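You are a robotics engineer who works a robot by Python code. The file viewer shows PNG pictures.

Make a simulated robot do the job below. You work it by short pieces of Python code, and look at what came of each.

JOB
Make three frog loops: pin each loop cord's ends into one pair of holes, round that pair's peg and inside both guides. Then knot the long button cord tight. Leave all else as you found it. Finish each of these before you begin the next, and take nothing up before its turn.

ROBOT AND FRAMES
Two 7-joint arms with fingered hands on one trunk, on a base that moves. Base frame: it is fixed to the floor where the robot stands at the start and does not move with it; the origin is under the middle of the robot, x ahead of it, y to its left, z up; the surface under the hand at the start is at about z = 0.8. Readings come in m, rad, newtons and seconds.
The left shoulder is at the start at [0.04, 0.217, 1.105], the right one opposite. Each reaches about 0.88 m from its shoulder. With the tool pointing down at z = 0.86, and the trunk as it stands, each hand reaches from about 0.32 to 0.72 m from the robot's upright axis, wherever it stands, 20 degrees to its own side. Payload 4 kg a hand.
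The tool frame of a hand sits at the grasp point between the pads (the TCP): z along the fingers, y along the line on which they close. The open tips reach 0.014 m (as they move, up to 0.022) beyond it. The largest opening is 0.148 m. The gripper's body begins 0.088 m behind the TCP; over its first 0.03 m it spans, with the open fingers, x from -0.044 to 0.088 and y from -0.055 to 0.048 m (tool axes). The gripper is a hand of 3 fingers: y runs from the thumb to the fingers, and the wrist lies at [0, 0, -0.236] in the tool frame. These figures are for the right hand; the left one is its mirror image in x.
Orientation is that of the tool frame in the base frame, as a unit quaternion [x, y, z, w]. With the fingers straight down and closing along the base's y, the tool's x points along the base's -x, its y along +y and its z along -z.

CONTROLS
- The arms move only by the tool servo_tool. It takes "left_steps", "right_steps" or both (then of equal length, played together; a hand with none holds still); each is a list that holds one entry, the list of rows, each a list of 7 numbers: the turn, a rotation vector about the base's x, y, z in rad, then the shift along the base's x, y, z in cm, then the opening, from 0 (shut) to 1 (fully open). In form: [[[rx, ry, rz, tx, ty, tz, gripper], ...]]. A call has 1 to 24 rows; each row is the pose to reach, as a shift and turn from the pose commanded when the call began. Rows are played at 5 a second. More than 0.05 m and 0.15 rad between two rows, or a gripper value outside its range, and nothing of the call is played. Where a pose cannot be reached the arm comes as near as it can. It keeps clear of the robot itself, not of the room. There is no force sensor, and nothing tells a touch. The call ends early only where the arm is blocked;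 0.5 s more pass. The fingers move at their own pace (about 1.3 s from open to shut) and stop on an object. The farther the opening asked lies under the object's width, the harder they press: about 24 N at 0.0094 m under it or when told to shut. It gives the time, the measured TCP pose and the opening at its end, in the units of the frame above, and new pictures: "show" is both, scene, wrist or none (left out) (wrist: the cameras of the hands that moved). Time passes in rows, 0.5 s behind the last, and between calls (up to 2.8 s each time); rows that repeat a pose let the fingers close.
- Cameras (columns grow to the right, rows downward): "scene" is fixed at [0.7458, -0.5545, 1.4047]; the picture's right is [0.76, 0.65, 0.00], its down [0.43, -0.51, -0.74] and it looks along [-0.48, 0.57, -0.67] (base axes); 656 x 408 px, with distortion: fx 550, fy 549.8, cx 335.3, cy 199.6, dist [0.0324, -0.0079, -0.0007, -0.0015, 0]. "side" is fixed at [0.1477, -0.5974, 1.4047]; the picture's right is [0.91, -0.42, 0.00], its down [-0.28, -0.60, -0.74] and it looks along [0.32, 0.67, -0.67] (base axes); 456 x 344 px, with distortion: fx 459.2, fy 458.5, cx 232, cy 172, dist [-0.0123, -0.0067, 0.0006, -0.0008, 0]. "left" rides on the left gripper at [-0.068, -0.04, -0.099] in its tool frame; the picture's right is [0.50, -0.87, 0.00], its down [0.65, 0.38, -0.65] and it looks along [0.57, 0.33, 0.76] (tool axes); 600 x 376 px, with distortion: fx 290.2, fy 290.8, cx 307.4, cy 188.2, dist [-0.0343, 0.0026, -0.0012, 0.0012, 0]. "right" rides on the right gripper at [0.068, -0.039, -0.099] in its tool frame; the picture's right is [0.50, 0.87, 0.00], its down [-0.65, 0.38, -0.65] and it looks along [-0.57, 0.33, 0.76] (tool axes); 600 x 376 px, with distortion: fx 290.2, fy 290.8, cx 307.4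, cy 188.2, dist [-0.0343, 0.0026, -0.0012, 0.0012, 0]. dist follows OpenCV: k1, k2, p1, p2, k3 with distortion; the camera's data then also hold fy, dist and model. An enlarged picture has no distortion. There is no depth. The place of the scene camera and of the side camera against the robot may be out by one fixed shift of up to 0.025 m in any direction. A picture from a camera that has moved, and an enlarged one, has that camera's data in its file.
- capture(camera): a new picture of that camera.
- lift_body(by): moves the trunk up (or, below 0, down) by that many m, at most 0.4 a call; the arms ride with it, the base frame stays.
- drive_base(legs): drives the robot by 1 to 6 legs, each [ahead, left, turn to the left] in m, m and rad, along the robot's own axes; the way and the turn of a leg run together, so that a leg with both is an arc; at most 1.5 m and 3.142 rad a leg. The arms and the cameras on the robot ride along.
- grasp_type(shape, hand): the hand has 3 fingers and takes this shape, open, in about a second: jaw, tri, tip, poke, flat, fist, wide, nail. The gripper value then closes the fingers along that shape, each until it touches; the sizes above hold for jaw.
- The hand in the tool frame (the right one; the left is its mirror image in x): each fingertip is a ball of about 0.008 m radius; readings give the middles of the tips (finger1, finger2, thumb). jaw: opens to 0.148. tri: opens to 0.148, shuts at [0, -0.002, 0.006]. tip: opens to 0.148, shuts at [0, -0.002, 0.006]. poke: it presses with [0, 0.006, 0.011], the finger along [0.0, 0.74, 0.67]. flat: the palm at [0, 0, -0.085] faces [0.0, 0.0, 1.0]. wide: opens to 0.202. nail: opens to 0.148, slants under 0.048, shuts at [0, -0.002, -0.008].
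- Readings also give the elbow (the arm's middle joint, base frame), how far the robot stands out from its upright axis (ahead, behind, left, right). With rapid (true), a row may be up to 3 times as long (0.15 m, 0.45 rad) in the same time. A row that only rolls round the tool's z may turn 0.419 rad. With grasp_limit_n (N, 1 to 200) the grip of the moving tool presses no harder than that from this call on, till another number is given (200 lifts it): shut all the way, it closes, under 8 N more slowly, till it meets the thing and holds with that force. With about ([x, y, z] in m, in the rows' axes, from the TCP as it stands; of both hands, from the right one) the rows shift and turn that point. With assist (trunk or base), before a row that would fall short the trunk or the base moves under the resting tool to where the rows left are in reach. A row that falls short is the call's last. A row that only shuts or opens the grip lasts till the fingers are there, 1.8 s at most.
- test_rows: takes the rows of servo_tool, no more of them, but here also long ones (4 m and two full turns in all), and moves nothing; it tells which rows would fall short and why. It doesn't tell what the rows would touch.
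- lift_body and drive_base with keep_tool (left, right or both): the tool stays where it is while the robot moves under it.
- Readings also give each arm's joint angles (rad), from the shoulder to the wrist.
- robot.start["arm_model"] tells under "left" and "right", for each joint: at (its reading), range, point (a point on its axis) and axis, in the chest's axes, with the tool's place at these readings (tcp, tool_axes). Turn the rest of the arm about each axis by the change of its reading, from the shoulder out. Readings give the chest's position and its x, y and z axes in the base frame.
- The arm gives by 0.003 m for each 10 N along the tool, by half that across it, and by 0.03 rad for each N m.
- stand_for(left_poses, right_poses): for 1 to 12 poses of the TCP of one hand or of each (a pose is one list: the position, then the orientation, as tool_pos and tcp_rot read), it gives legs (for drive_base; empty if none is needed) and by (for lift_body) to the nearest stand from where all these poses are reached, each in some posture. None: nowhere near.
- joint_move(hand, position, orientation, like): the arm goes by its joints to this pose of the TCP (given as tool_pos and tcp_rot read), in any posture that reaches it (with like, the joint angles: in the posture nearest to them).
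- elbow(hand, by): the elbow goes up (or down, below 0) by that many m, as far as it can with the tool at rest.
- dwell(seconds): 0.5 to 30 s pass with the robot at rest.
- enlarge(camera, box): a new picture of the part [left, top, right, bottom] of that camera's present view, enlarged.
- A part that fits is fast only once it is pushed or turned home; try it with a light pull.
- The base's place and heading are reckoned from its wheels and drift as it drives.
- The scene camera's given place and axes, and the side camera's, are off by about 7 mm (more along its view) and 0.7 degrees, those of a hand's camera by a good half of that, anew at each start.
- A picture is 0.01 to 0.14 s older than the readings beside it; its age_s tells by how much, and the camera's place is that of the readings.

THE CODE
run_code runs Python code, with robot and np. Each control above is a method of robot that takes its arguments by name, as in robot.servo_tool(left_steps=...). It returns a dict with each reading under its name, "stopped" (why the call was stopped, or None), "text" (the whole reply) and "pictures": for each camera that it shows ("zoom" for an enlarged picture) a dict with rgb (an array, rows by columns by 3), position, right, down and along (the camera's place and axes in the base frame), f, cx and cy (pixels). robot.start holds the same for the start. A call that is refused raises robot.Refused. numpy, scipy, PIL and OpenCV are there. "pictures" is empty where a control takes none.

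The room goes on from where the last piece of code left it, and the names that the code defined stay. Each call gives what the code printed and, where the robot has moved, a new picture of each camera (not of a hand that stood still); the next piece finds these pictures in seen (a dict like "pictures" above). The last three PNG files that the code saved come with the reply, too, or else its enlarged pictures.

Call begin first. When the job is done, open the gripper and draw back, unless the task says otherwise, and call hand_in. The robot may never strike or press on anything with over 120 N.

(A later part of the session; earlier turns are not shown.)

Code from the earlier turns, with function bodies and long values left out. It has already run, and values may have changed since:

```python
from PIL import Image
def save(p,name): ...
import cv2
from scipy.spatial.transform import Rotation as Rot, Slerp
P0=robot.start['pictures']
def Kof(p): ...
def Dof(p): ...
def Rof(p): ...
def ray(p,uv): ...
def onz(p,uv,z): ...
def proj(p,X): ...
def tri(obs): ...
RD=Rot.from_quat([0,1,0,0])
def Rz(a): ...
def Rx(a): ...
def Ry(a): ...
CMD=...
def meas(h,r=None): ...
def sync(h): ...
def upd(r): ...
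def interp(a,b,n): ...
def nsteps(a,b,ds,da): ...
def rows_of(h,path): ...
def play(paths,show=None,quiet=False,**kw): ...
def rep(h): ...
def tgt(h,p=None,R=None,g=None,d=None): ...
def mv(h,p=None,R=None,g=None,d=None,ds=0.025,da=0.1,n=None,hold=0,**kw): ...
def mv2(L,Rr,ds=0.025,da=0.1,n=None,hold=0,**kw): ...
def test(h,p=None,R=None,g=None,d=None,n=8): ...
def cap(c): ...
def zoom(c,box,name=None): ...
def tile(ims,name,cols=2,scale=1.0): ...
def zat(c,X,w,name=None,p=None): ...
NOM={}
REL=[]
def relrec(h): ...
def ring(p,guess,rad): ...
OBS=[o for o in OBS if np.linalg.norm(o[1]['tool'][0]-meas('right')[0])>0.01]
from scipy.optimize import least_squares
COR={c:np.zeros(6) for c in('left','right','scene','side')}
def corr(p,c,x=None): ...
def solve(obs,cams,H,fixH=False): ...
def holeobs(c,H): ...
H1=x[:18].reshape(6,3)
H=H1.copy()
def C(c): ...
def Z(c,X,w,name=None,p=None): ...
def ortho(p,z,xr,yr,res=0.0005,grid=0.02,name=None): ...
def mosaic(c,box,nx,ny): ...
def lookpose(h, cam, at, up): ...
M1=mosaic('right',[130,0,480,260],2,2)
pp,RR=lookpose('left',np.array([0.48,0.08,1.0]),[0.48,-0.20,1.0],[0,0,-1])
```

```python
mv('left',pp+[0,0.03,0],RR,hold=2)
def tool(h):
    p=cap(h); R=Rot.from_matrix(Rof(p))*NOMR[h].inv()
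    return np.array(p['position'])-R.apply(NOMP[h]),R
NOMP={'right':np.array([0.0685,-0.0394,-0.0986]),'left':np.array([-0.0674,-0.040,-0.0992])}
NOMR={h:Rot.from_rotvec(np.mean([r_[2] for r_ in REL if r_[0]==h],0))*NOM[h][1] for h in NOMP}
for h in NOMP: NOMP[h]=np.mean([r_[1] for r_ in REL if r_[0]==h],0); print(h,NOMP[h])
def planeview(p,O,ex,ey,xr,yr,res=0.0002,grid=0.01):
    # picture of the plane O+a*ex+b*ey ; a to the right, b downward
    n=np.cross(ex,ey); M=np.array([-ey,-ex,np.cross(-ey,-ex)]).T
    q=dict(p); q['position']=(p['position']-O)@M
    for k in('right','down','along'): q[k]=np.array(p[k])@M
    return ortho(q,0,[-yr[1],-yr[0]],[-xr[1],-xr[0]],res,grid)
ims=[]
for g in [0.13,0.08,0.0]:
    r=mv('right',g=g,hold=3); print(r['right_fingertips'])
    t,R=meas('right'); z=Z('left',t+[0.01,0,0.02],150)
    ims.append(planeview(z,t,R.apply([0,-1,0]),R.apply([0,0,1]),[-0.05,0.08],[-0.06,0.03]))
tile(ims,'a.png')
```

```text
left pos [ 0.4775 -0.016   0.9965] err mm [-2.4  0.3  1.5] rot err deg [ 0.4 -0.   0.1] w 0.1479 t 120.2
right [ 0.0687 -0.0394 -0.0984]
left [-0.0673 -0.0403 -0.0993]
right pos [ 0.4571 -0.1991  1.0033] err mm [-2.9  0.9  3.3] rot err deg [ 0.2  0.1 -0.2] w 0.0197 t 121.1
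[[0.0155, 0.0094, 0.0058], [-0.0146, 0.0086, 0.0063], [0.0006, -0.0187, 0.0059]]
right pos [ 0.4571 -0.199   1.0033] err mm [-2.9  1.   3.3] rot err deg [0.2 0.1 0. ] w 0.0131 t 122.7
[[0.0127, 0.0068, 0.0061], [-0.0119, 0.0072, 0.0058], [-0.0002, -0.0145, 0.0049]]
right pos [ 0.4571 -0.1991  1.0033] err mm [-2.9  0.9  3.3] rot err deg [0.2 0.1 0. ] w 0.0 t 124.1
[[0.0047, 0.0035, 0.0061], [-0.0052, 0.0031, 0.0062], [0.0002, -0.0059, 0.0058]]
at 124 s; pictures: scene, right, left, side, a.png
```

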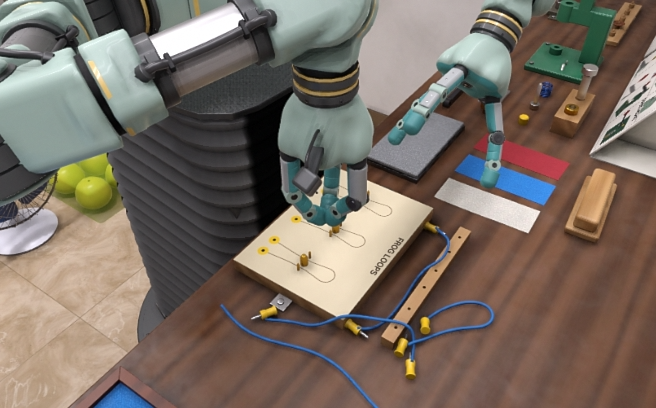

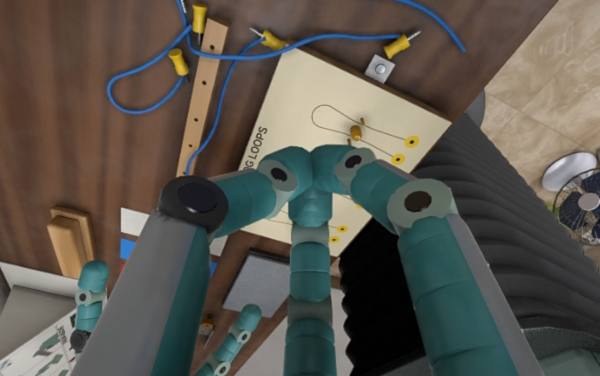

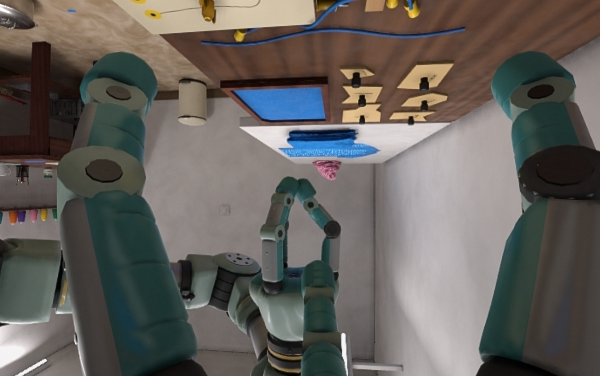

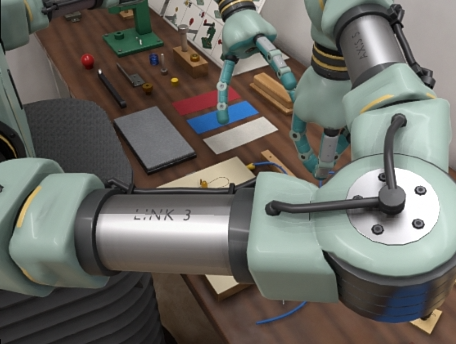

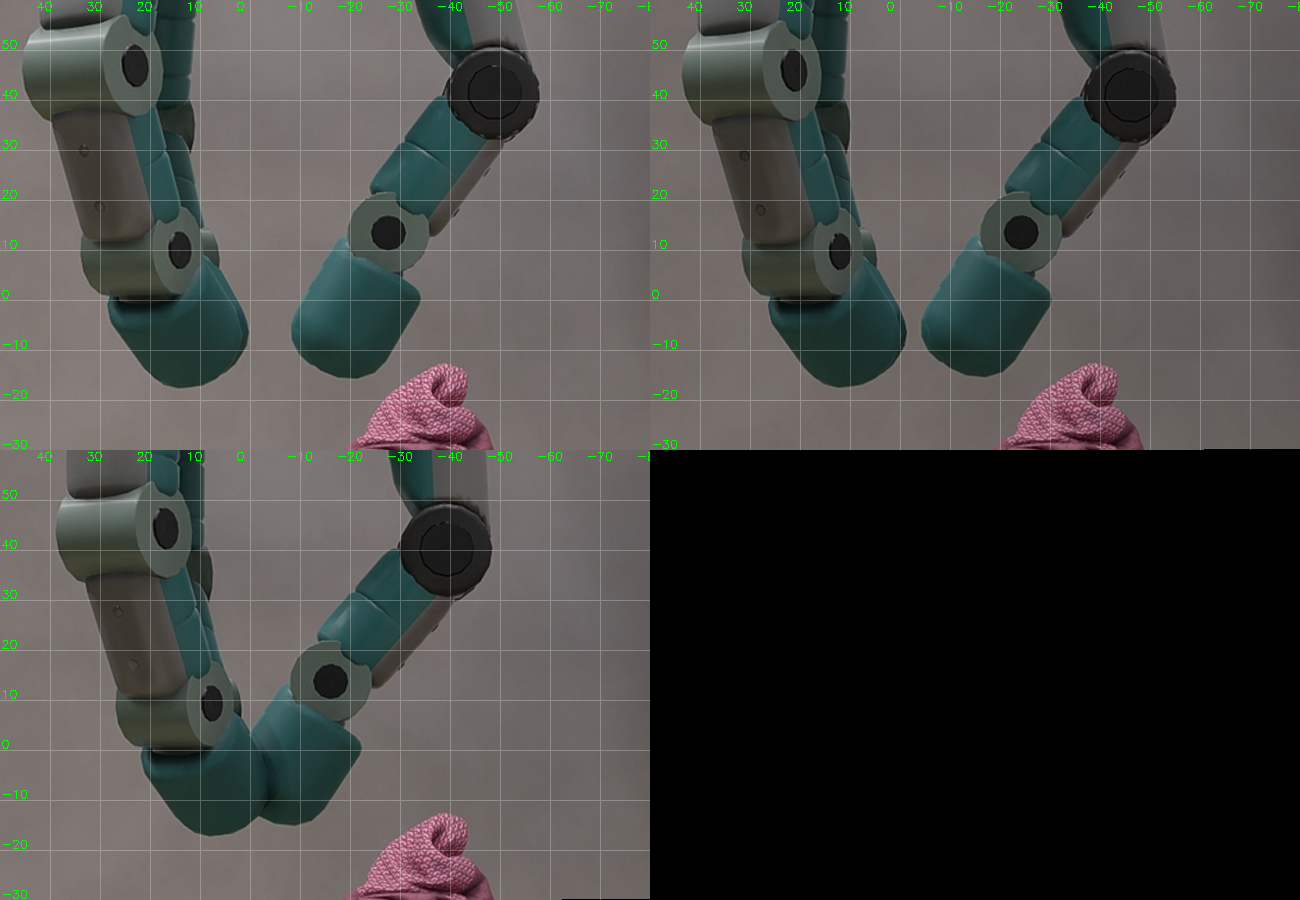

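```python
mv('left',[0.42,0.17,1.05],Rz(120)*RD)
mv('right',[0.39,-0.17,1.0],Rz(60)*RD,g=1,hold=2)
M2=mosaic('right',[135,0,480,262],3,3)
ortho(M2,0.821,[0.26,0.52],[-0.24,0.08],res=0.00028,grid=0.01,name='a.png');
```

```text
left pos [0.4193 0.1709 1.0513] err mm [-0.7  0.9  1.3] rot err deg [ 0.2 -0.1  0.1] w 0.1479 t 126.4
right pos [ 0.3895 -0.1696  1.0019] err mm [-0.5  0.4  1.9] rot err deg [-0.1 -0.3 -0.1] w 0.1423 t 128.6
at 129 s; pictures: scene, right, left, side, a.png
```

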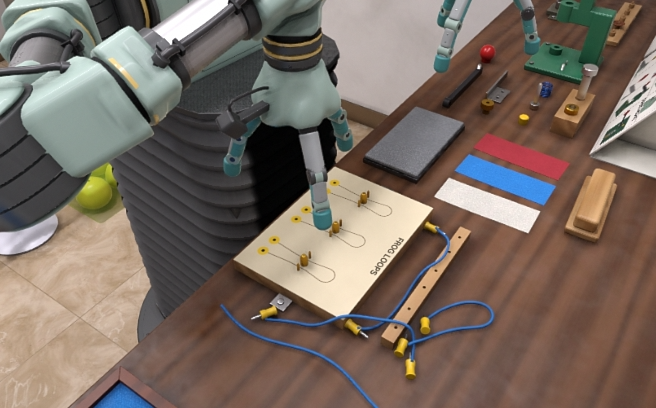

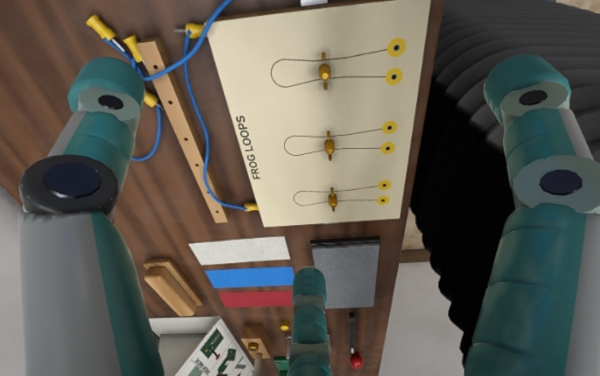

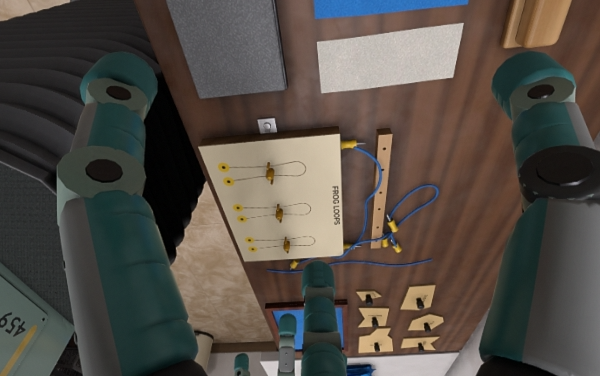

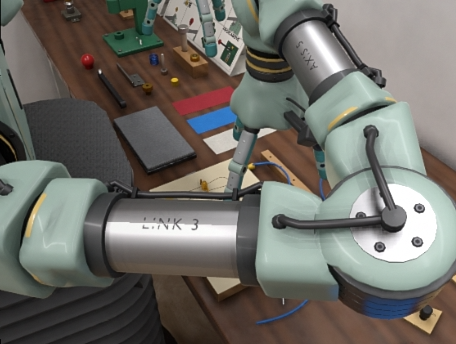

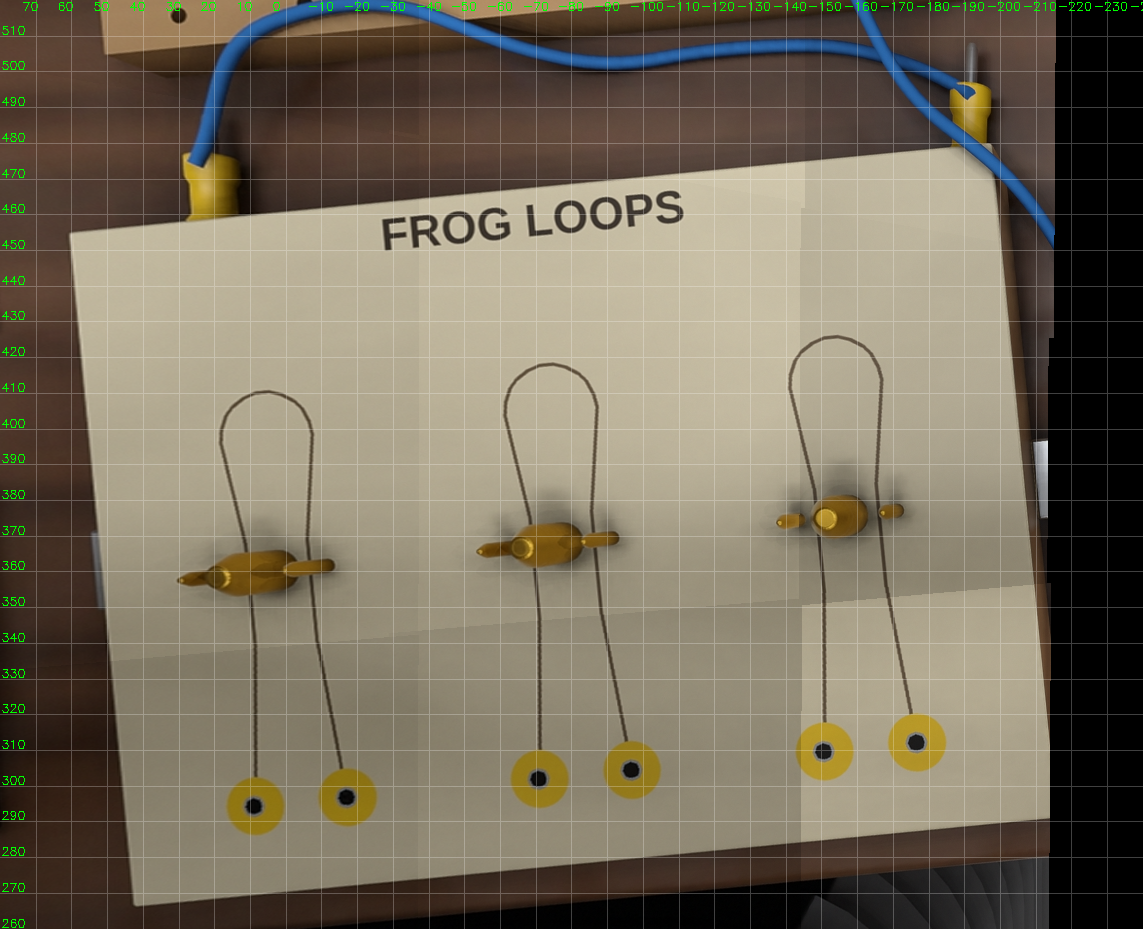

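```python
mv('right',[0.42,-0.42,1.05],Rz(60)*RD)
BO=H.mean(0); BV=(H[5]-H[0]); BV/=np.linalg.norm(BV); BU=np.cross(BV,[0,0,1]); print(BO,BU,BV)
def B(u,v,z=0): return BO+BU*u+BV*v+np.array([0,0,z])
H=np.array([B(0,v) for v in(-0.093,-0.067,-0.013,0.013,0.067,0.093)]); print(H-H1)
CORN=np.array([[0.2663,0.0424,0.821],[0.4547,0.0605,0.821],[0.480,-0.1975,0.821],[0.2915,-0.216,0.821]])
print([( (c-BO)@BU,(c-BO)@BV) for c in CORN])
ZS={}
ims=[]
for c,uvs in [('scene',[(334,166),(433,208),(351,319),(234,260)]),('side',[(150,189),(237,156),(322,240),(219,294)])]:
    for i,uv in enumerate(uvs):
        W=110 if c=='scene' else 76; Hh,Ww=P0[c]['rgb'].shape[:2]
        z=zoom(c,[uv[0]-W/2,uv[1]-W/2*Hh/Ww,uv[0]+W/2,uv[1]+W/2*Hh/Ww]); ZS[c,i]=z
        im=z['rgb']; cy,cx=im.shape[0]//2,im.shape[1]//2; ims.append(cv2.resize(im[cy-50:cy+50,cx-50:cx+50],(300,300),interpolation=cv2.INTER_CUBIC))
tile(ims,'a.png',cols=4)
```

```text
right pos [ 0.4184 -0.4184  1.052 ] err mm [-1.6  1.6  2. ] rot err deg [-0.1 -0.3 -0.1] w 0.1464 t 132.1
[ 0.303  -0.0839  0.821 ] [ 0.9953  0.0967 -0.    ] [-0.0967  0.9953  0.    ]
[[-0.      0.0004 -0.0002]
 [-0.      0.0003 -0.0001]
 [-0.      0.      0.0001]
 [-0.     -0.      0.0001]
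 [ 0.0001 -0.0003  0.0001]
 [ 0.     -0.0004  0.0002]]
[(np.float64(-0.02428645949337564), np.float64(0.1292722022667095)), (np.float64(0.16498088925145923), np.float64(0.12907046208463227)), (np.float64(0.16521559110538822), np.float64(-0.1301669482462067)), (np.float64(-0.024189966197042587), np.float64(-0.13035366448975177))]
at 132 s; pictures: scene, right, side, a.png
```

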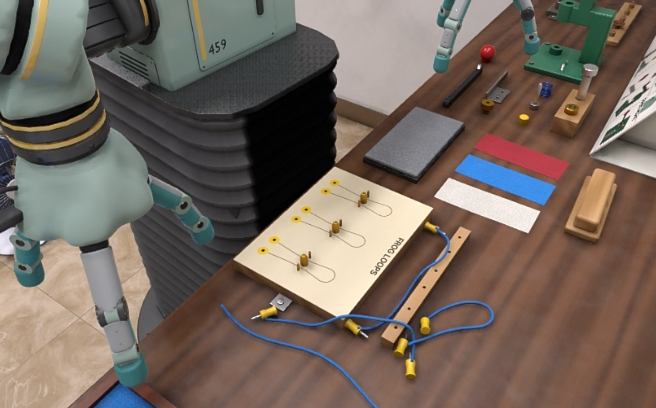

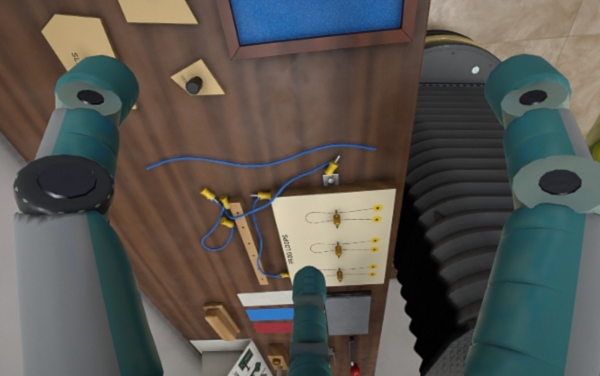

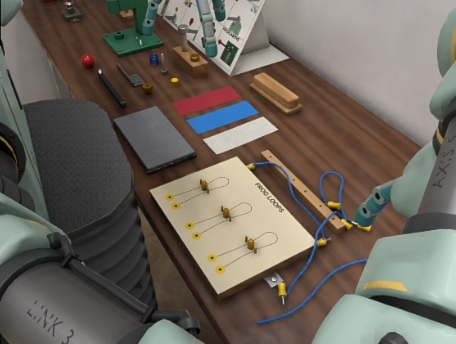

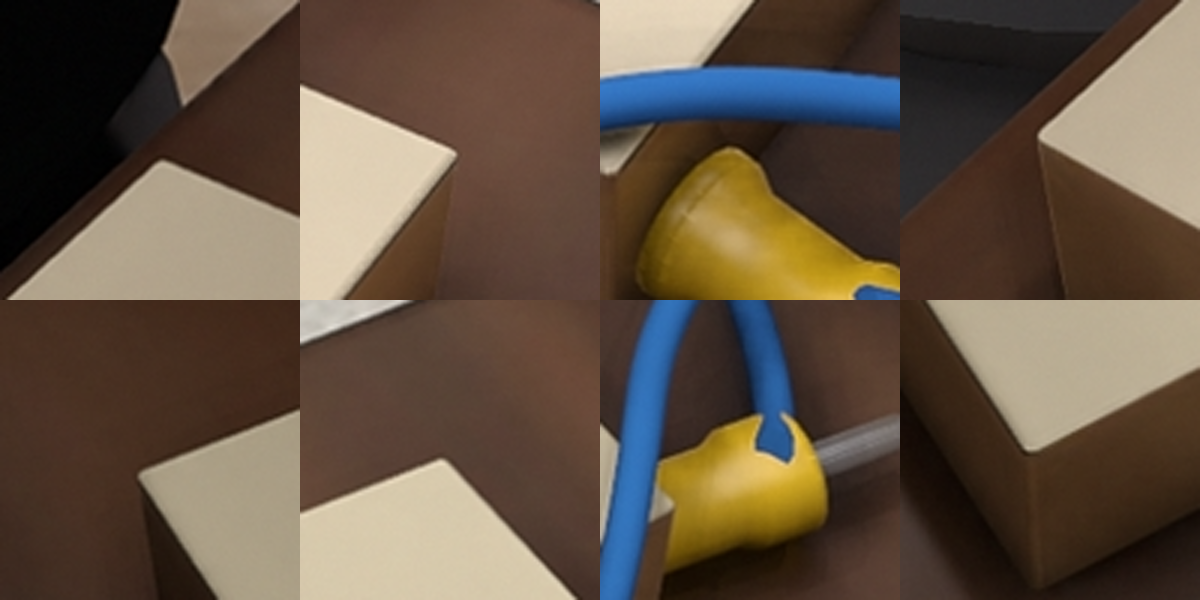

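```python
CORN=np.array([B(-0.0247,0.13),B(0.1653,0.13),B(0.1653,-0.13),B(-0.0247,-0.13)])
picks={'scene':[(161,158),(159,154),(7,178),(136,136)],'side':[(137,173),(144,157),(77,208),(128,157)]}
FOB={}
for c in picks:
    ob=[]
    for i,(a,b) in enumerate(picks[c]):
        z=ZS[c,i]; cy,cx=z['rgb'].shape[0]//2,z['rgb'].shape[1]//2
        ob.append((z,CORN[i],np.array([cx-50+(a+.5)/3-.5,cy-50+(b+.5)/3-.5])))
    def fit(ob):
        f=lambda x: np.r_[np.concatenate([(proj(corr(z,c,x),X)-uv)*0.8/z['f']*1000 for z,X,uv in ob]),x[:3]/0.02*0.2,x[3:]/0.012*0.2]
        s_=least_squares(f,np.zeros(6),x_scale=0.001); return s_.x,s_.fun
    COR[c],r_=fit(ob)
    n0=len(OBS); holeobs(c,H); ob+=[(q,H[i],uv) for _,q,i,uv in OBS[n0:]]
    COR[c],r_=fit(ob); FOB[c]=ob; print(c,COR[c][:3],np.degrees(COR[c][3:]),np.round(r_,2))
PS={c:corr(P0[c],c) for c in('scene','side')}
def C(c):
    p=cap(c); q=corr(p,c); q['cam']=c; return q
def Z(c,X,w,name=None,p=None):
    p=p or (PS[c] if c in PS else C(c)); z=corr(zat(c,X,w,name,p=p),c); z['cam']=c; return z
mv('right',[0.57,-0.20,0.93],Rz(60)*RD,hold=2)
za=Z('right',[0.565,-0.15,0.807],170,'a.png'); zb=Z('scene',[0.565,-0.15,0.807],110,'b.png')
```

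```text
scene [ 0.0135 -0.0196  0.0053] [-0.0183  0.5457  0.4342] [ 0.07 -0.15 -0.03 -0.12  0.01  0.06 -0.13 -0.17  0.1  -0.02  0.04  0.03  0.02  0.05  0.04  0.04 -0.08  0.17 -0.04  0.12  0.13 -0.2   0.05 -0.01  0.16  0.13]
side [-0.01   -0.0217  0.0062] [-0.1591  0.0026  0.1611] [-0.18 -0.37  0.01 -0.09  0.08 -0.01  0.03 -0.39 -0.12  0.07 -0.06  0.1   0.02  0.22  0.03  0.15  0.11  0.21  0.08  0.13 -0.1  -0.22  0.06 -0.05  0.    0.05]
right pos [ 0.5698 -0.1982  0.9327] err mm [-0.2  1.8  2.7] rot err deg [-0.1 -0.3 -0.1] w 0.1464 t 135.8
at 136 s; pictures: scene, right, side, a.png, b.png
```

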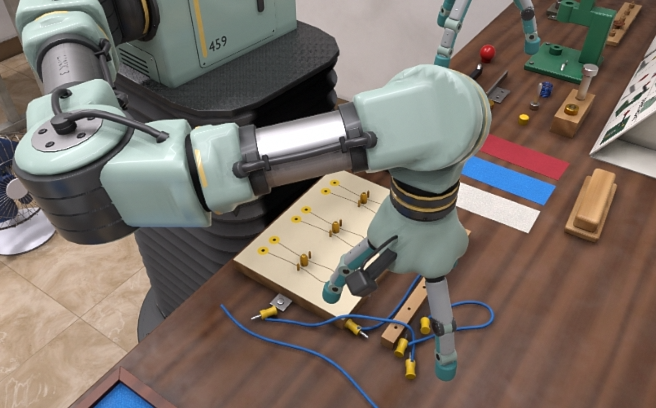

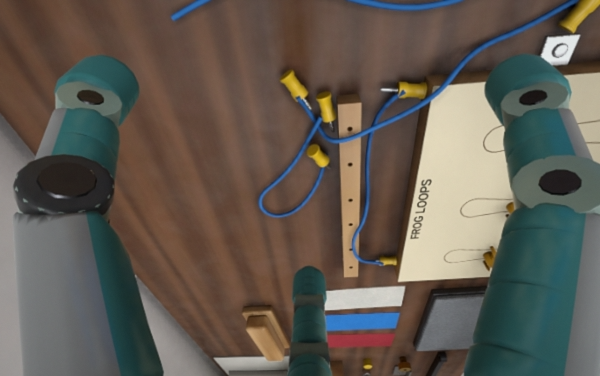

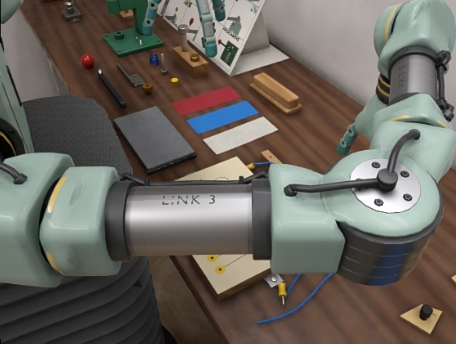

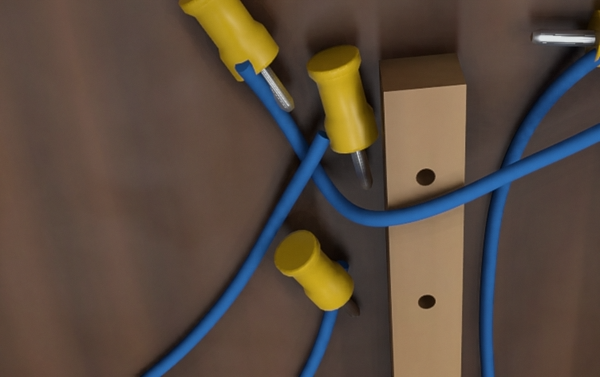

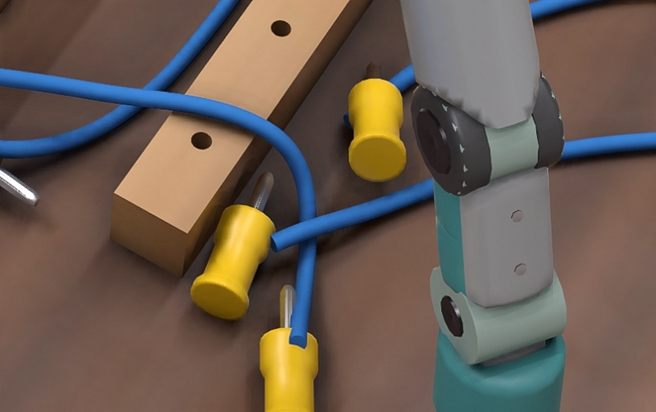

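```python
PROF=np.array([[0,0],[0,0.0060],[0.0005,0.0065],[0.006,0.0065],[0.008,0.0057],[0.017,0.0057],[0.0205,0.007],[0.0215,0.007],[0.022,0.0064],[0.022,0]])
def sdf2(s_,r_,prof):
    P=np.stack([s_,r_],-1); best=np.full(s_.shape,1.)
    for a,b in zip(prof[:-1],prof[1:]):
        ab=b-a; t=np.clip(((P-a)@ab)/(ab@ab+1e-12),0,1); best=np.minimum(best,np.linalg.norm(P-a-t[...,None]*ab,axis=-1))
    rr=np.interp(s_,prof[1:-1,0],prof[1:-1,1]); inside=(s_>0)&(s_<prof[-1,0])&(r_<rr)
    return np.where(inside,-best,best)
def masks(p):
    hsv=cv2.cvtColor(p['rgb'],cv2.COLOR_RGB2HSV).astype(int); h,s_,v=hsv[...,0],hsv[...,1],hsv[...,2]
    yel=(h>=17)&(h<=32)&(s_>140)&(v>45)
    blue=(h>=98)&(h<=115)&(s_>120)&(v>35)
    teal=(h>=70)&(h<98)&(s_>40)
    return yel,blue,teal
def rays(p,uv):
    n=cv2.undistortPoints(np.array(uv,float).reshape(-1,1,2),Kof(p),Dof(p))[:,0]
    d=np.c_[n,np.ones(len(n))]@Rof(p).T; return d/np.linalg.norm(d,axis=1,keepdims=True)
def pinedge(p,cen,rad=0.018):
    yel,blue,teal=masks(p); yel=cv2.morphologyEx(yel.astype(np.uint8),cv2.MORPH_OPEN,np.ones((3,3)))
    u=proj(p,cen); R_=rad*p['f']/((cen-p['position'])@p['along'])
    n,lab,st,ce=cv2.connectedComponentsWithStats(yel)
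    keep=[k for k in range(1,n) if np.linalg.norm(ce[k]-u)<R_*0.8 and st[k,4]>60]
    if not keep: return np.zeros((0,2))
    m=np.isin(lab,keep).astype(np.uint8)
    cs,_=cv2.findContours(m,cv2.RETR_EXTERNAL,cv2.CHAIN_APPROX_NONE); pts=np.concatenate([c[:,0] for c in cs])
    occ=cv2.dilate((blue|teal).astype(np.uint8),np.ones((9,9)))
    ok=(occ[pts[:,1],pts[:,0]]==0)&(pts[:,0]>2)&(pts[:,1]>2)&(pts[:,0]<m.shape[1]-3)&(pts[:,1]<m.shape[0]-3)&(np.linalg.norm(pts-u,axis=1)<R_*1.2)
    pts=pts[ok]; return pts[::max(1,len(pts)//90)].astype(float)
def raysd(o,D,b,a,prof):
    # a: unit vector from head bottom to head top
    t0=D@(b+a*0.011-o); T=t0[:,None]+np.linspace(-0.014,0.014,43)[None]
    X=o+D[:,None]*T[...,None]-b; s_=X@a; r_=np.linalg.norm(X-s_[...,None]*a,axis=-1)
    return sdf2(s_,r_,prof).min(1)
def fitpin(views,cen,a,tips=(),shift=False,verbose=True):
    a=np.array(a,float);a/=np.linalg.norm(a); cen=np.array(cen,float)
    for it in range(2):
        E=[(p['position'],rays(p,e)) for p in views for e in [pinedge(p,cen)] if len(e)>5]
        def f(x):
            aa=Rot.from_rotvec(x[3:6]).apply(a); b=cen+x[:3]-aa*0.011
            r=[raysd(o,D,b,aa,PROF)*1000+0.1 for o,D in E]
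            for p,uv,s_ in tips:
                X=b+aa*s_; r.append(4*(proj(p,X)-uv)*((X-p['position'])@p['along'])/p['f']*1000)
            return np.r_[np.concatenate(r),x[3:6]@a*10,x[:3]*20]
        s_=least_squares(f,np.zeros(6),loss='soft_l1' if it==0 else 'cauchy',f_scale=0.4,x_scale=[.001]*3+[.1]*3,diff_step=None)
        cen=cen+s_.x[:3]; a=Rot.from_rotvec(s_.x[3:6]).apply(a)
    if verbose: print('pin centre',cen,'axis(up)',a,'az %.0f el %.1f'%(np.degrees(np.arctan2(a[1],a[0])),np.degrees(np.arcsin(a[2]))),'mad',np.median(np.abs(s_.fun)).round(2),[len(D) for o,D in E])
    return cen,a
NEEDLE=0.014
def drawpin(p,cen,a,im=None):
    im=p['rgb'].copy() if im is None else im; b=cen-a*0.011
    e1=np.cross(a,[0.3,0.2,1]);e1/=np.linalg.norm(e1);e2=np.cross(a,e1); th=np.linspace(0,2*np.pi,40)
    for s_,r_ in[(0,0.0065),(0.0215,0.007)]:
        cv2.polylines(im,[proj(p,b+a*s_+r_*(np.outer(np.cos(th),e1)+np.outer(np.sin(th),e2))).round().astype(np.int32)],False,(255,0,0),1)
    cv2.polylines(im,[proj(p,[b,b-a*NEEDLE]).round().astype(np.int32)],False,(0,255,0),1)
    return im
za2=Z('right',[0.585,-0.19,0.807],110); zb2=Z('scene',[0.585,-0.19,0.807],110)
pA2=fitpin([za2,zb2],[0.585,-0.19,0.807],[0.62,-0.78,0])
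pC1=fitpin([za,zb],[0.557,-0.172,0.81],[0,-1,0.2])
pC2=fitpin([za,zb],[0.564,-0.125,0.812],[0.6,-0.6,0.4])
tile([drawpin(za2,*pA2),drawpin(zb2,*pA2),drawpin(za,*pC2,drawpin(za,*pC1)),drawpin(zb,*pC2,drawpin(zb,*pC1))],'a.png')
```

```text
pin centre [ 0.5812 -0.1883  0.801 ] axis(up) [ 0.5684 -0.8224 -0.023 ] az -55 el -1.3 mad 0.29 [96, 97]
pin centre [ 0.5548 -0.1695  0.7992] axis(up) [ 0.2909 -0.953   0.0853] az -73 el 4.9 mad 0.28 [126, 104]
pin centre [ 0.5605 -0.1227  0.8027] axis(up) [ 0.4892 -0.8069  0.3309] az -59 el 19.3 mad 0.24 [177, 112]
at 136 s; pictures: a.png
```

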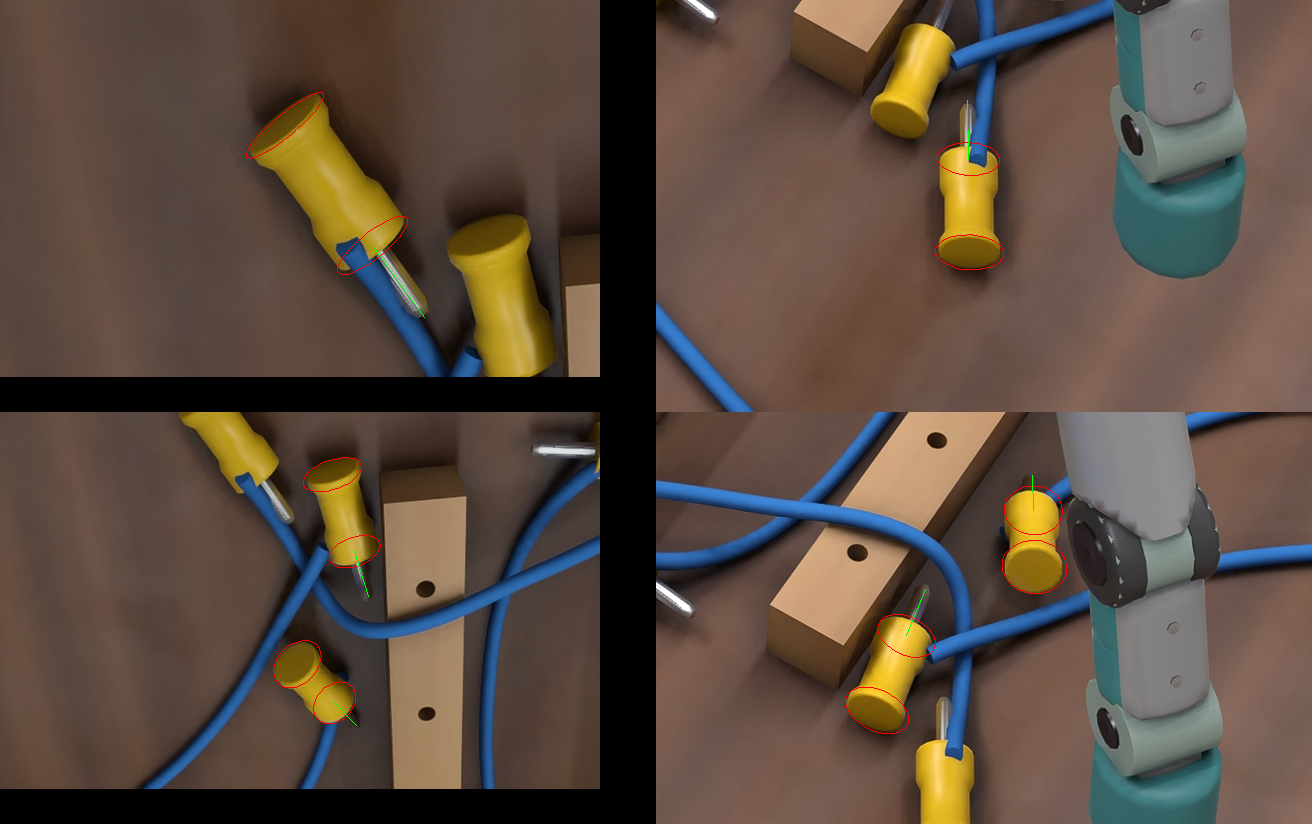

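```python
z=ZS['side',3]; cy,cx=z['rgb'].shape[0]//2,z['rgb'].shape[1]//2; zc=corr(z,'side')
for dz in(0.018,0.02,0.022,0.024,0.026): print(dz,(proj(zc,CORN[3]-[0,0,dz])-[cx-50,cy-50]+.5)*3-.5)
VA=[za2,zb2]; VC=[za,zb]
for pos,yaw in [([0.55,-0.16,0.92],-30),([0.58,-0.14,0.92],150),([0.58,-0.17,0.92],240)]:
    mv('right',pos,Rz(yaw)*RD,hold=2,da=0.14)
    VA.append(Z('right',pA2[0],110)); VC.append(Z('right',[0.558,-0.147,0.803],150))
pA2=fitpin(VA,*pA2); pC1=fitpin(VC,*pC1); pC2=fitpin(VC,*pC2)
tile([drawpin(v,*pA2) for v in VA[2:]]+[drawpin(v,*pC2,drawpin(v,*pC1)) for v in VC[2:]],'a.png',cols=3,scale=0.8)
```

```text
0.018 [133.1676 272.2382]
0.02 [133.6923 285.2328]
0.022 [134.2149 298.1777]
0.024 [134.7356 311.0733]
0.026 [135.2543 323.9198]
right pos [ 0.549  -0.1581  0.9237] err mm [-1.   1.9  3.7] rot err deg [0.  0.  0.2] w 0.1464 t 138.6
right pos [ 0.5584 -0.1527  0.9236] err mm [-21.6 -12.7   3.6] rot err deg [  0.4   0.3 120.8] w 0.1464 t 141.0
right pos [ 0.5576 -0.1819  0.9236] err mm [-22.4 -11.9   3.6] rot err deg [ -0.    0.3 120.9] w 0.1464 t 144.4
pin centre [ 0.5819 -0.1911  0.8048] axis(up) [ 0.5457 -0.8337  0.0852] az -57 el 4.9 mad 0.5 [96, 97, 93, 99, 105]
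pin centre [ 0.556  -0.1732  0.806 ] axis(up) [ 0.2496 -0.9668  0.0545] az -76 el 3.1 mad 0.66 [126, 104, 92, 100, 98]
pin centre [ 0.5616 -0.127   0.8076] axis(up) [ 0.4771 -0.8049  0.3528] az -59 el 20.7 mad 0.5 [177, 112, 121, 108, 124]
at 144 s; pictures: scene, right, side, a.png
```

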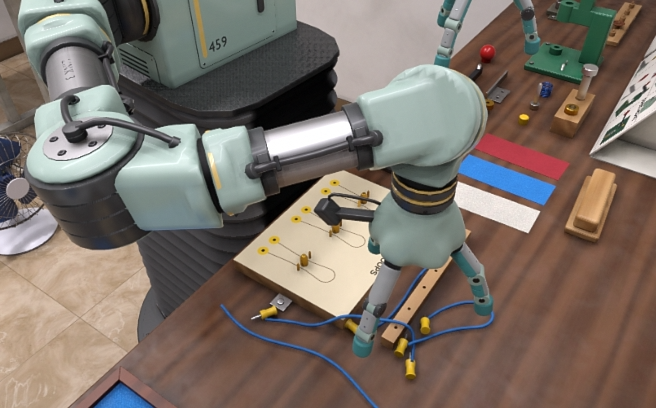

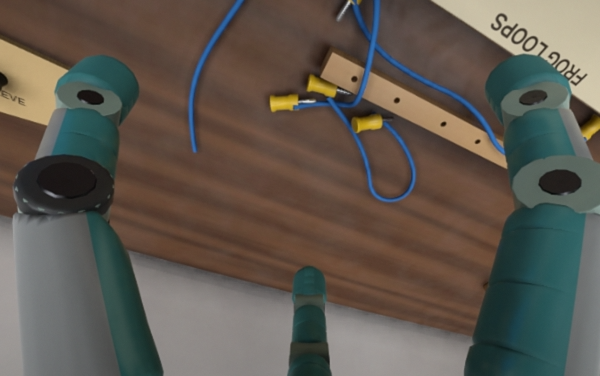

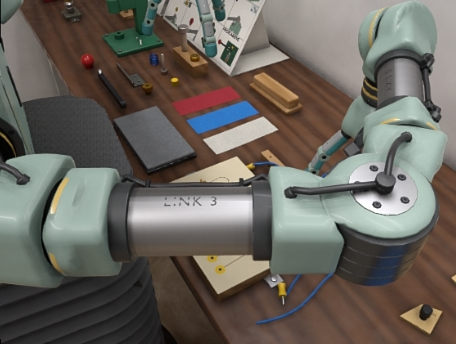

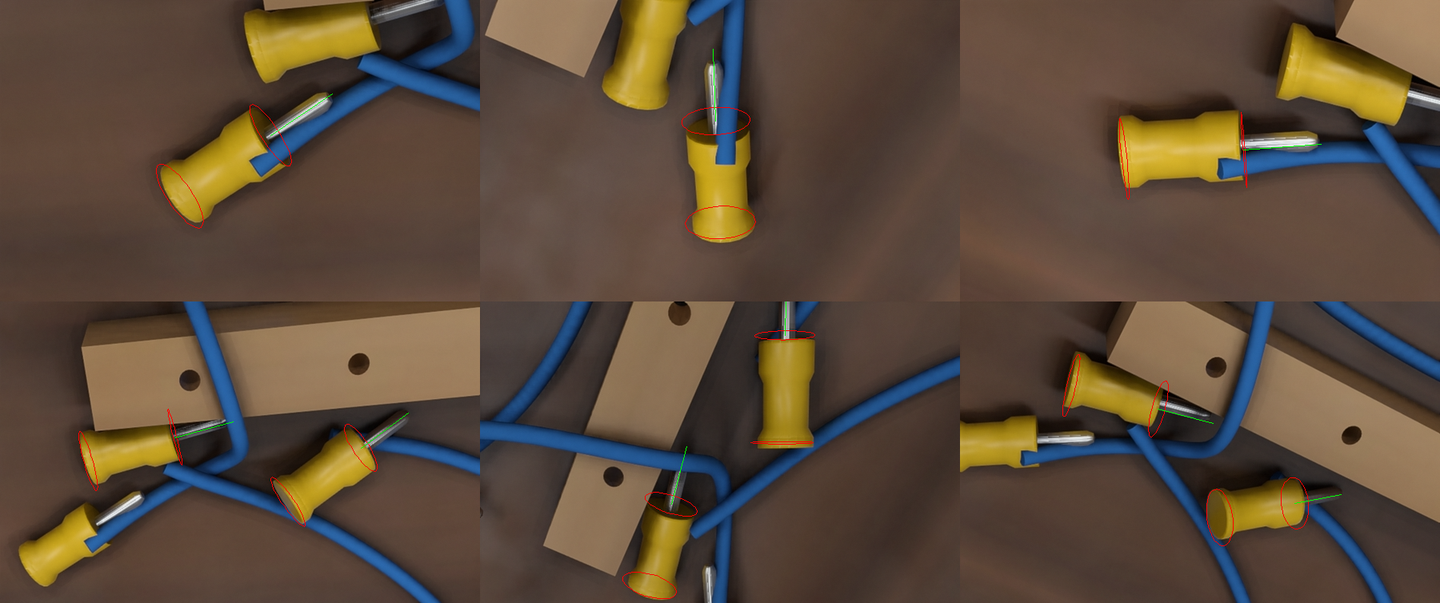

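```python
sync('right')
def play(paths,show=None,quiet=False,tol=0.009,**kw):
    n=max(len(v) for v in paths.values())
    paths={h:v+[v[-1]]*(n-len(v)) for h,v in paths.items()}
    for i in range(0,n,24):
        args={h+'_steps':[rows_of(h,v[i:i+24])] for h,v in paths.items()}
        if show and i+24>=n: args['show']=show
        r=upd(robot.servo_tool(**args,**kw))
        bad=False
        for h,v in paths.items():
            e=v[i:i+24][-1]; CMD[h]=[np.array(e[0],float),e[1],e[2]]
            p,R=meas(h)
            if np.linalg.norm(p-e[0])>tol or (R*e[1].inv()).magnitude()>0.07: bad=True
        extra=[l for l in r['text'].split('\n') if 'short' in l or 'block' in l or 'stop' in l]
        if r['stopped'] or bad or extra:
            print('STOPPED',r['stopped'],extra)
            for h in paths: rep(h); sync(h)
            raise RuntimeError('move not completed')
    if not quiet:
        for h in paths: rep(h)
    return r
ims=[]
for v,pn in[(VA[4],pA2),(VC[3],pC2),(VC[2],pC1)]:
    c_,a_=fitpin([v],*pn)
    c_,a_=pn; d=c_-v['position']; d/=np.linalg.norm(d); ey=np.cross(d,a_); ey/=np.linalg.norm(ey)
    ims.append(planeview(v,c_-a_*0.011,a_,ey,[-0.02,0.027],[-0.011,0.011],res=0.00005,grid=0.002))
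tile(ims,'a.png',cols=1)
```

```text
pin centre [ 0.587  -0.1899  0.7911] axis(up) [ 0.579  -0.8139 -0.0486] az -55 el -2.8 mad 0.15 [105]
pin centre [ 0.5643 -0.1288  0.7999] axis(up) [ 0.5223 -0.8056  0.2797] az -57 el 16.2 mad 0.17 [108]
pin centre [ 0.5583 -0.1732  0.8029] axis(up) [ 0.0795 -0.9954 -0.0527] az -85 el -3.0 mad 0.49 [92]
at 144 s; pictures: a.png
```

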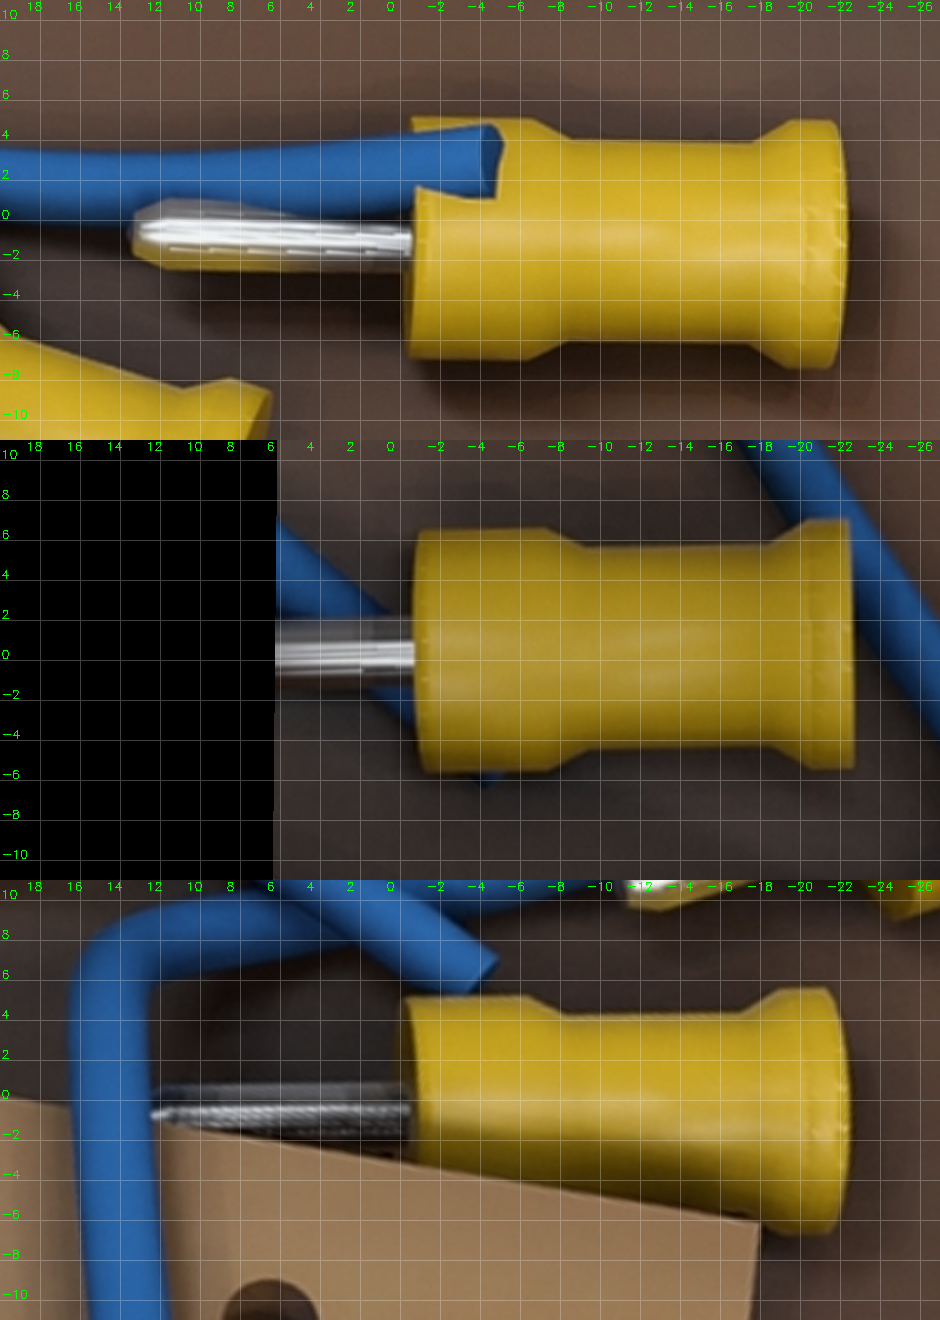

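```python
PROF=np.array([[0,0],[0,0.0059],[0.0002,0.006],[0.0063,0.006],[0.0082,0.005],[0.0173,0.005],[0.0193,0.0062],[0.0210,0.0062],[0.0215,0.0056],[0.0215,0]])
pA2=fitpin(VA,*pA2); pC1=fitpin(VC,*pC1); pC2=fitpin(VC,*pC2)
ZT=0.8003
def handspheres(h,rt):
    out=[]; m=1 if h=='right' else -1
    for nm,ang in(('f1',30),('f2',150),('th',-90)):
        e=np.array([m*np.cos(np.radians(ang)),np.sin(np.radians(ang)),0]); kn=rt+0.0305+(0.0185-rt)*0.23
        pts=[((rt,0.0055),0.010,'tip'),((rt+0.0035,0.0),0.0103,'d'),((rt+0.0065,-0.004),0.0105,'d'),((rt+0.0093,-0.0135),0.011,'j')]
        for t in(0.33,0.66,1): pts.append(((rt+0.0093+(kn-rt-0.0093)*t,-0.0135-0.028*t),0.011 if t<1 else 0.013,'m'))
        for t in(0.33,0.66,1): pts.append(((kn+(0.042-kn)*t,-0.0415-0.047*t),0.0115,'p'))
        for (r_,z_),rad,k in pts: out.append((e*r_+[0,0,z_],rad,nm+k))
    out+=[(np.array([0,0,-0.13]),0.056,'palm'),(np.array([0,0,-0.19]),0.045,'wrist'),(np.array([0,0,-0.245]),0.062,'wrist2'),(np.array([m*0.074,-0.043,-0.108]),0.022,'cam')]
    return out
RACK=None
EXTRA=[]  # (name, bottom point, height, radius)
PEGV=[-0.08,0,0.08]
def boxd(P,u0,u1,v0,v1,ztop):
    u=(P-BO)@BU; v=(P-BO)@BV; d=np.array([max(u0-u,u-u1),max(v0-v,v-v1),P[2]-ztop])
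    return np.linalg.norm(np.maximum(d,0))+min(d.max(),0)
def cyld(P,b,hh,r_):
    d=np.array([np.linalg.norm((P-b)[:2])-r_,P[2]-b[2]-hh]); return np.linalg.norm(np.maximum(d,0))+min(d.max(),0)
def clear(h,p,R,rt=0.019,show=4):
    res={}
    for c_,rad,nm in handspheres(h,rt):
        P=p+R.apply(c_); ds={'table':P[2]-ZT,'board':boxd(P,-0.025,0.165,-0.13,0.13,0.821),'brk':min(boxd(P,0.058,0.082,-0.152,0.152,0.806),1)}
        if RACK: ds['rack']=boxd(P,*RACK)
        for k,v in enumerate(PEGV):
            ds['peg%d'%k]=min(cyld(P,B(0.065,v),0.022,0.006),cyld(P,B(0.065,v+0.0135),0.016,0.002),cyld(P,B(0.065,v-0.0135),0.016,0.002))
        for n_,b,hh,r_ in EXTRA: ds[n_]=cyld(P,b,hh,r_)
        for k,d in ds.items():
            if k not in res or d-rad<res[k][0]: res[k]=(d-rad,nm)
    o=sorted(res.items(),key=lambda kv:kv[1][0])[:show]
    return [(k,round(float(v[0])*1000,1),v[1]) for k,v in o]
mv('right',[0.58,-0.16,1.03],Rz(60)*RD,hold=2,da=0.14)
M3=mosaic('right',[135,0,480,262],2,2)
ortho(M3,0.802,[0.44,0.76],[-0.2,0.24],res=0.0004,grid=0.02,name='a.png');
```

```text
pin centre [ 0.5822 -0.1913  0.8047] axis(up) [ 0.5634 -0.8259  0.0222] az -56 el 1.3 mad 0.36 [96, 97, 93, 99, 105]
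pin centre [ 0.5561 -0.1737  0.8052] axis(up) [ 0.2592 -0.9658 -0.0074] az -75 el -0.4 mad 0.56 [126, 104, 92, 100, 98]
pin centre [ 0.5619 -0.1267  0.807 ] axis(up) [ 0.5208 -0.8156  0.2519] az -57 el 14.6 mad 0.32 [177, 112, 121, 108, 124]
right pos [ 0.5839 -0.1605  1.0293] err mm [ 3.9 -0.5 -0.7] rot err deg [0.1 0.3 0.2] w 0.1464 t 146.5
at 147 s; pictures: scene, right, side, a.png
```

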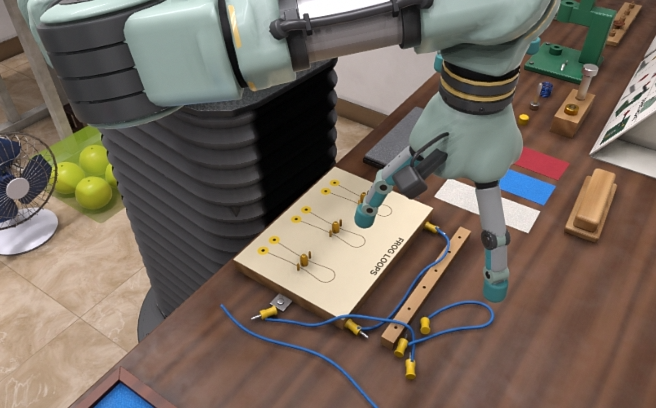

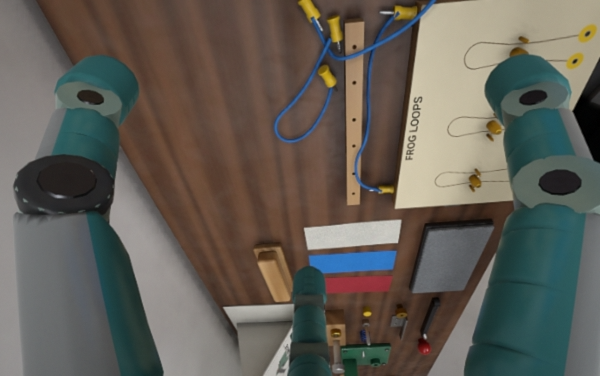

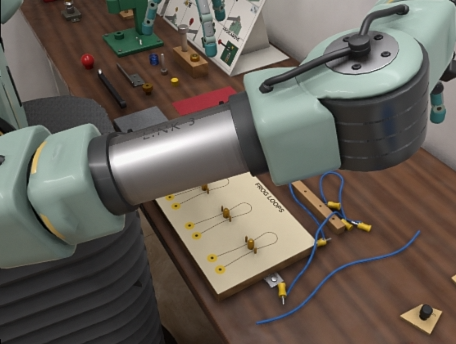

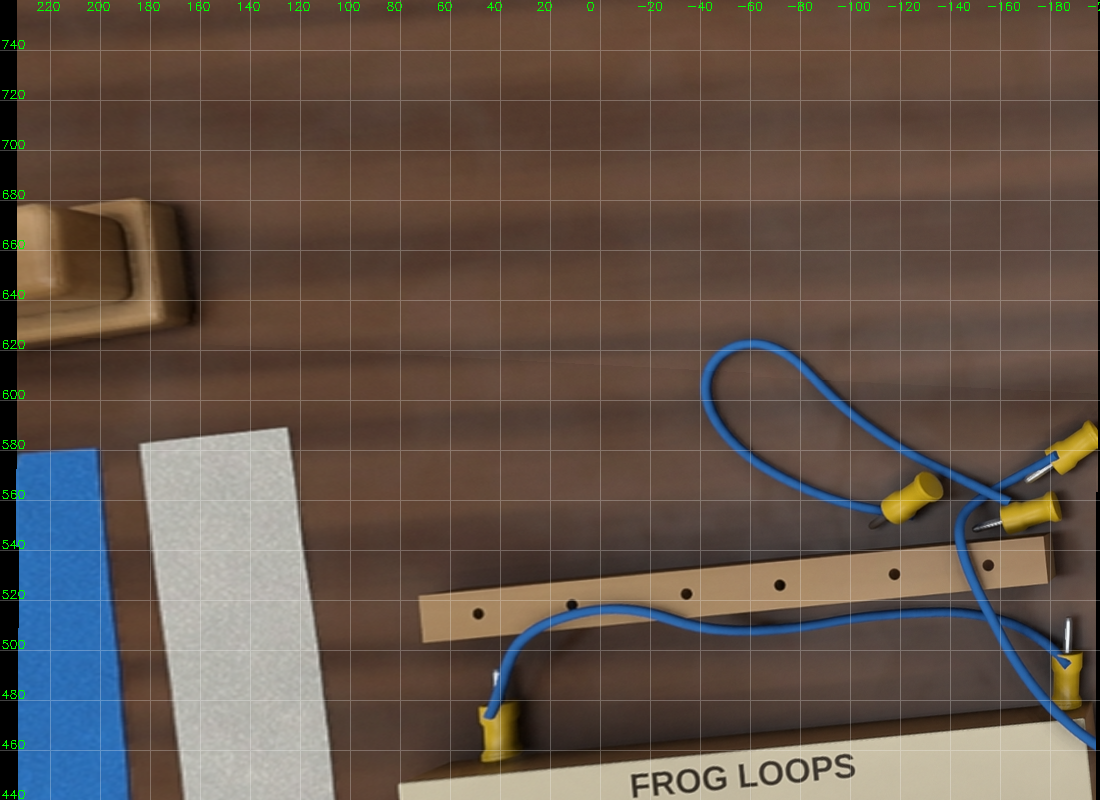

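```python
RACK=(0.214,0.236,-0.122,0.122,0.817)
def rebase(h,n=4):
    e=[];er=[]
    for i in range(n):
        mv(h,d=[0,0,0.001*(1 if i%2==0 else -1)],hold=1,quiet=True)
        e+= [meas(h)[0]-CMD[h][0], tool(h)[0]-CMD[h][0]]; er.append((meas(h)[1]*CMD[h][1].inv()).as_rotvec())
    e=np.array(e); print('rebase',h,e.mean(0)*1000,e.std(0)*1000); CMD[h][0]=CMD[h][0]+e.mean(0); CMD[h][1]=Rot.from_rotvec(np.mean(er,0))*CMD[h][1]
mv('right',[0.615,0.02,0.85],Rz(51)*RD,g=0.1,hold=3)
rebase('right')
def tipimg(h):
    z=zoom(h,[230,115,390,215]); return z
def tealm(z):
    hsv=cv2.cvtColor(z['rgb'],cv2.COLOR_RGB2HSV).astype(int); return (hsv[...,0]>=70)&(hsv[...,0]<100)&(hsv[...,1]>25)
mv('right',[0.615,0.02,0.822],hold=2)
m0=tealm(tipimg('right'))
for zz in [0.819,0.818,0.817,0.816,0.815,0.814,0.813,0.812]:
    r=mv('right',[0.615,0.02,zz],hold=1,quiet=True); z=tipimg('right'); m=tealm(z)
    print(zz,r['right_tool_pos'][2],tool('right')[0][2].round(4),np.array(r['right_fingertips'])[:,2],r['right_grip_width'],(m^m0).sum())
    if (m^m0).sum()>7000: break
save(z,'a.png')
mv('right',[0.615,0.02,0.85])
```

```text
right pos [0.6188 0.0196 0.8499] err mm [ 3.8 -0.4 -0.1] rot err deg [0.2 0.2 0.4] w 0.0155 t 150.5
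rebase right [ 1.8655 -0.1752  0.3694] [0.6483 0.304  1.0635]
right pos [0.6138 0.0207 0.8219] err mm [-1.2  0.7 -0.1] rot err deg [-0. -0. -0.] w 0.0155 t 153.3
0.819 0.8187 0.8175 [0.005  0.0062 0.0056] 0.0155 1627
0.818 0.8169 0.8175 [0.005  0.0062 0.0056] 0.0155 1935
0.817 0.8165 0.8166 [0.005  0.0062 0.0056] 0.0155 1772
0.816 0.8154 0.8156 [0.005  0.0062 0.0056] 0.0155 2275
0.815 0.8141 0.8153 [0.005  0.0062 0.0056] 0.0155 2288
0.814 0.8141 0.8154 [0.005  0.0062 0.0056] 0.014 5892
0.813 0.8137 0.8149 [0.005  0.0053 0.0049] 0.0174 9449
right pos [0.6126 0.0186 0.8489] err mm [-2.4 -1.4 -1.1] rot err deg [-0. -0. -0.] w 0.0154 t 159.1
at 159 s; pictures: scene, right, side, a.png
```

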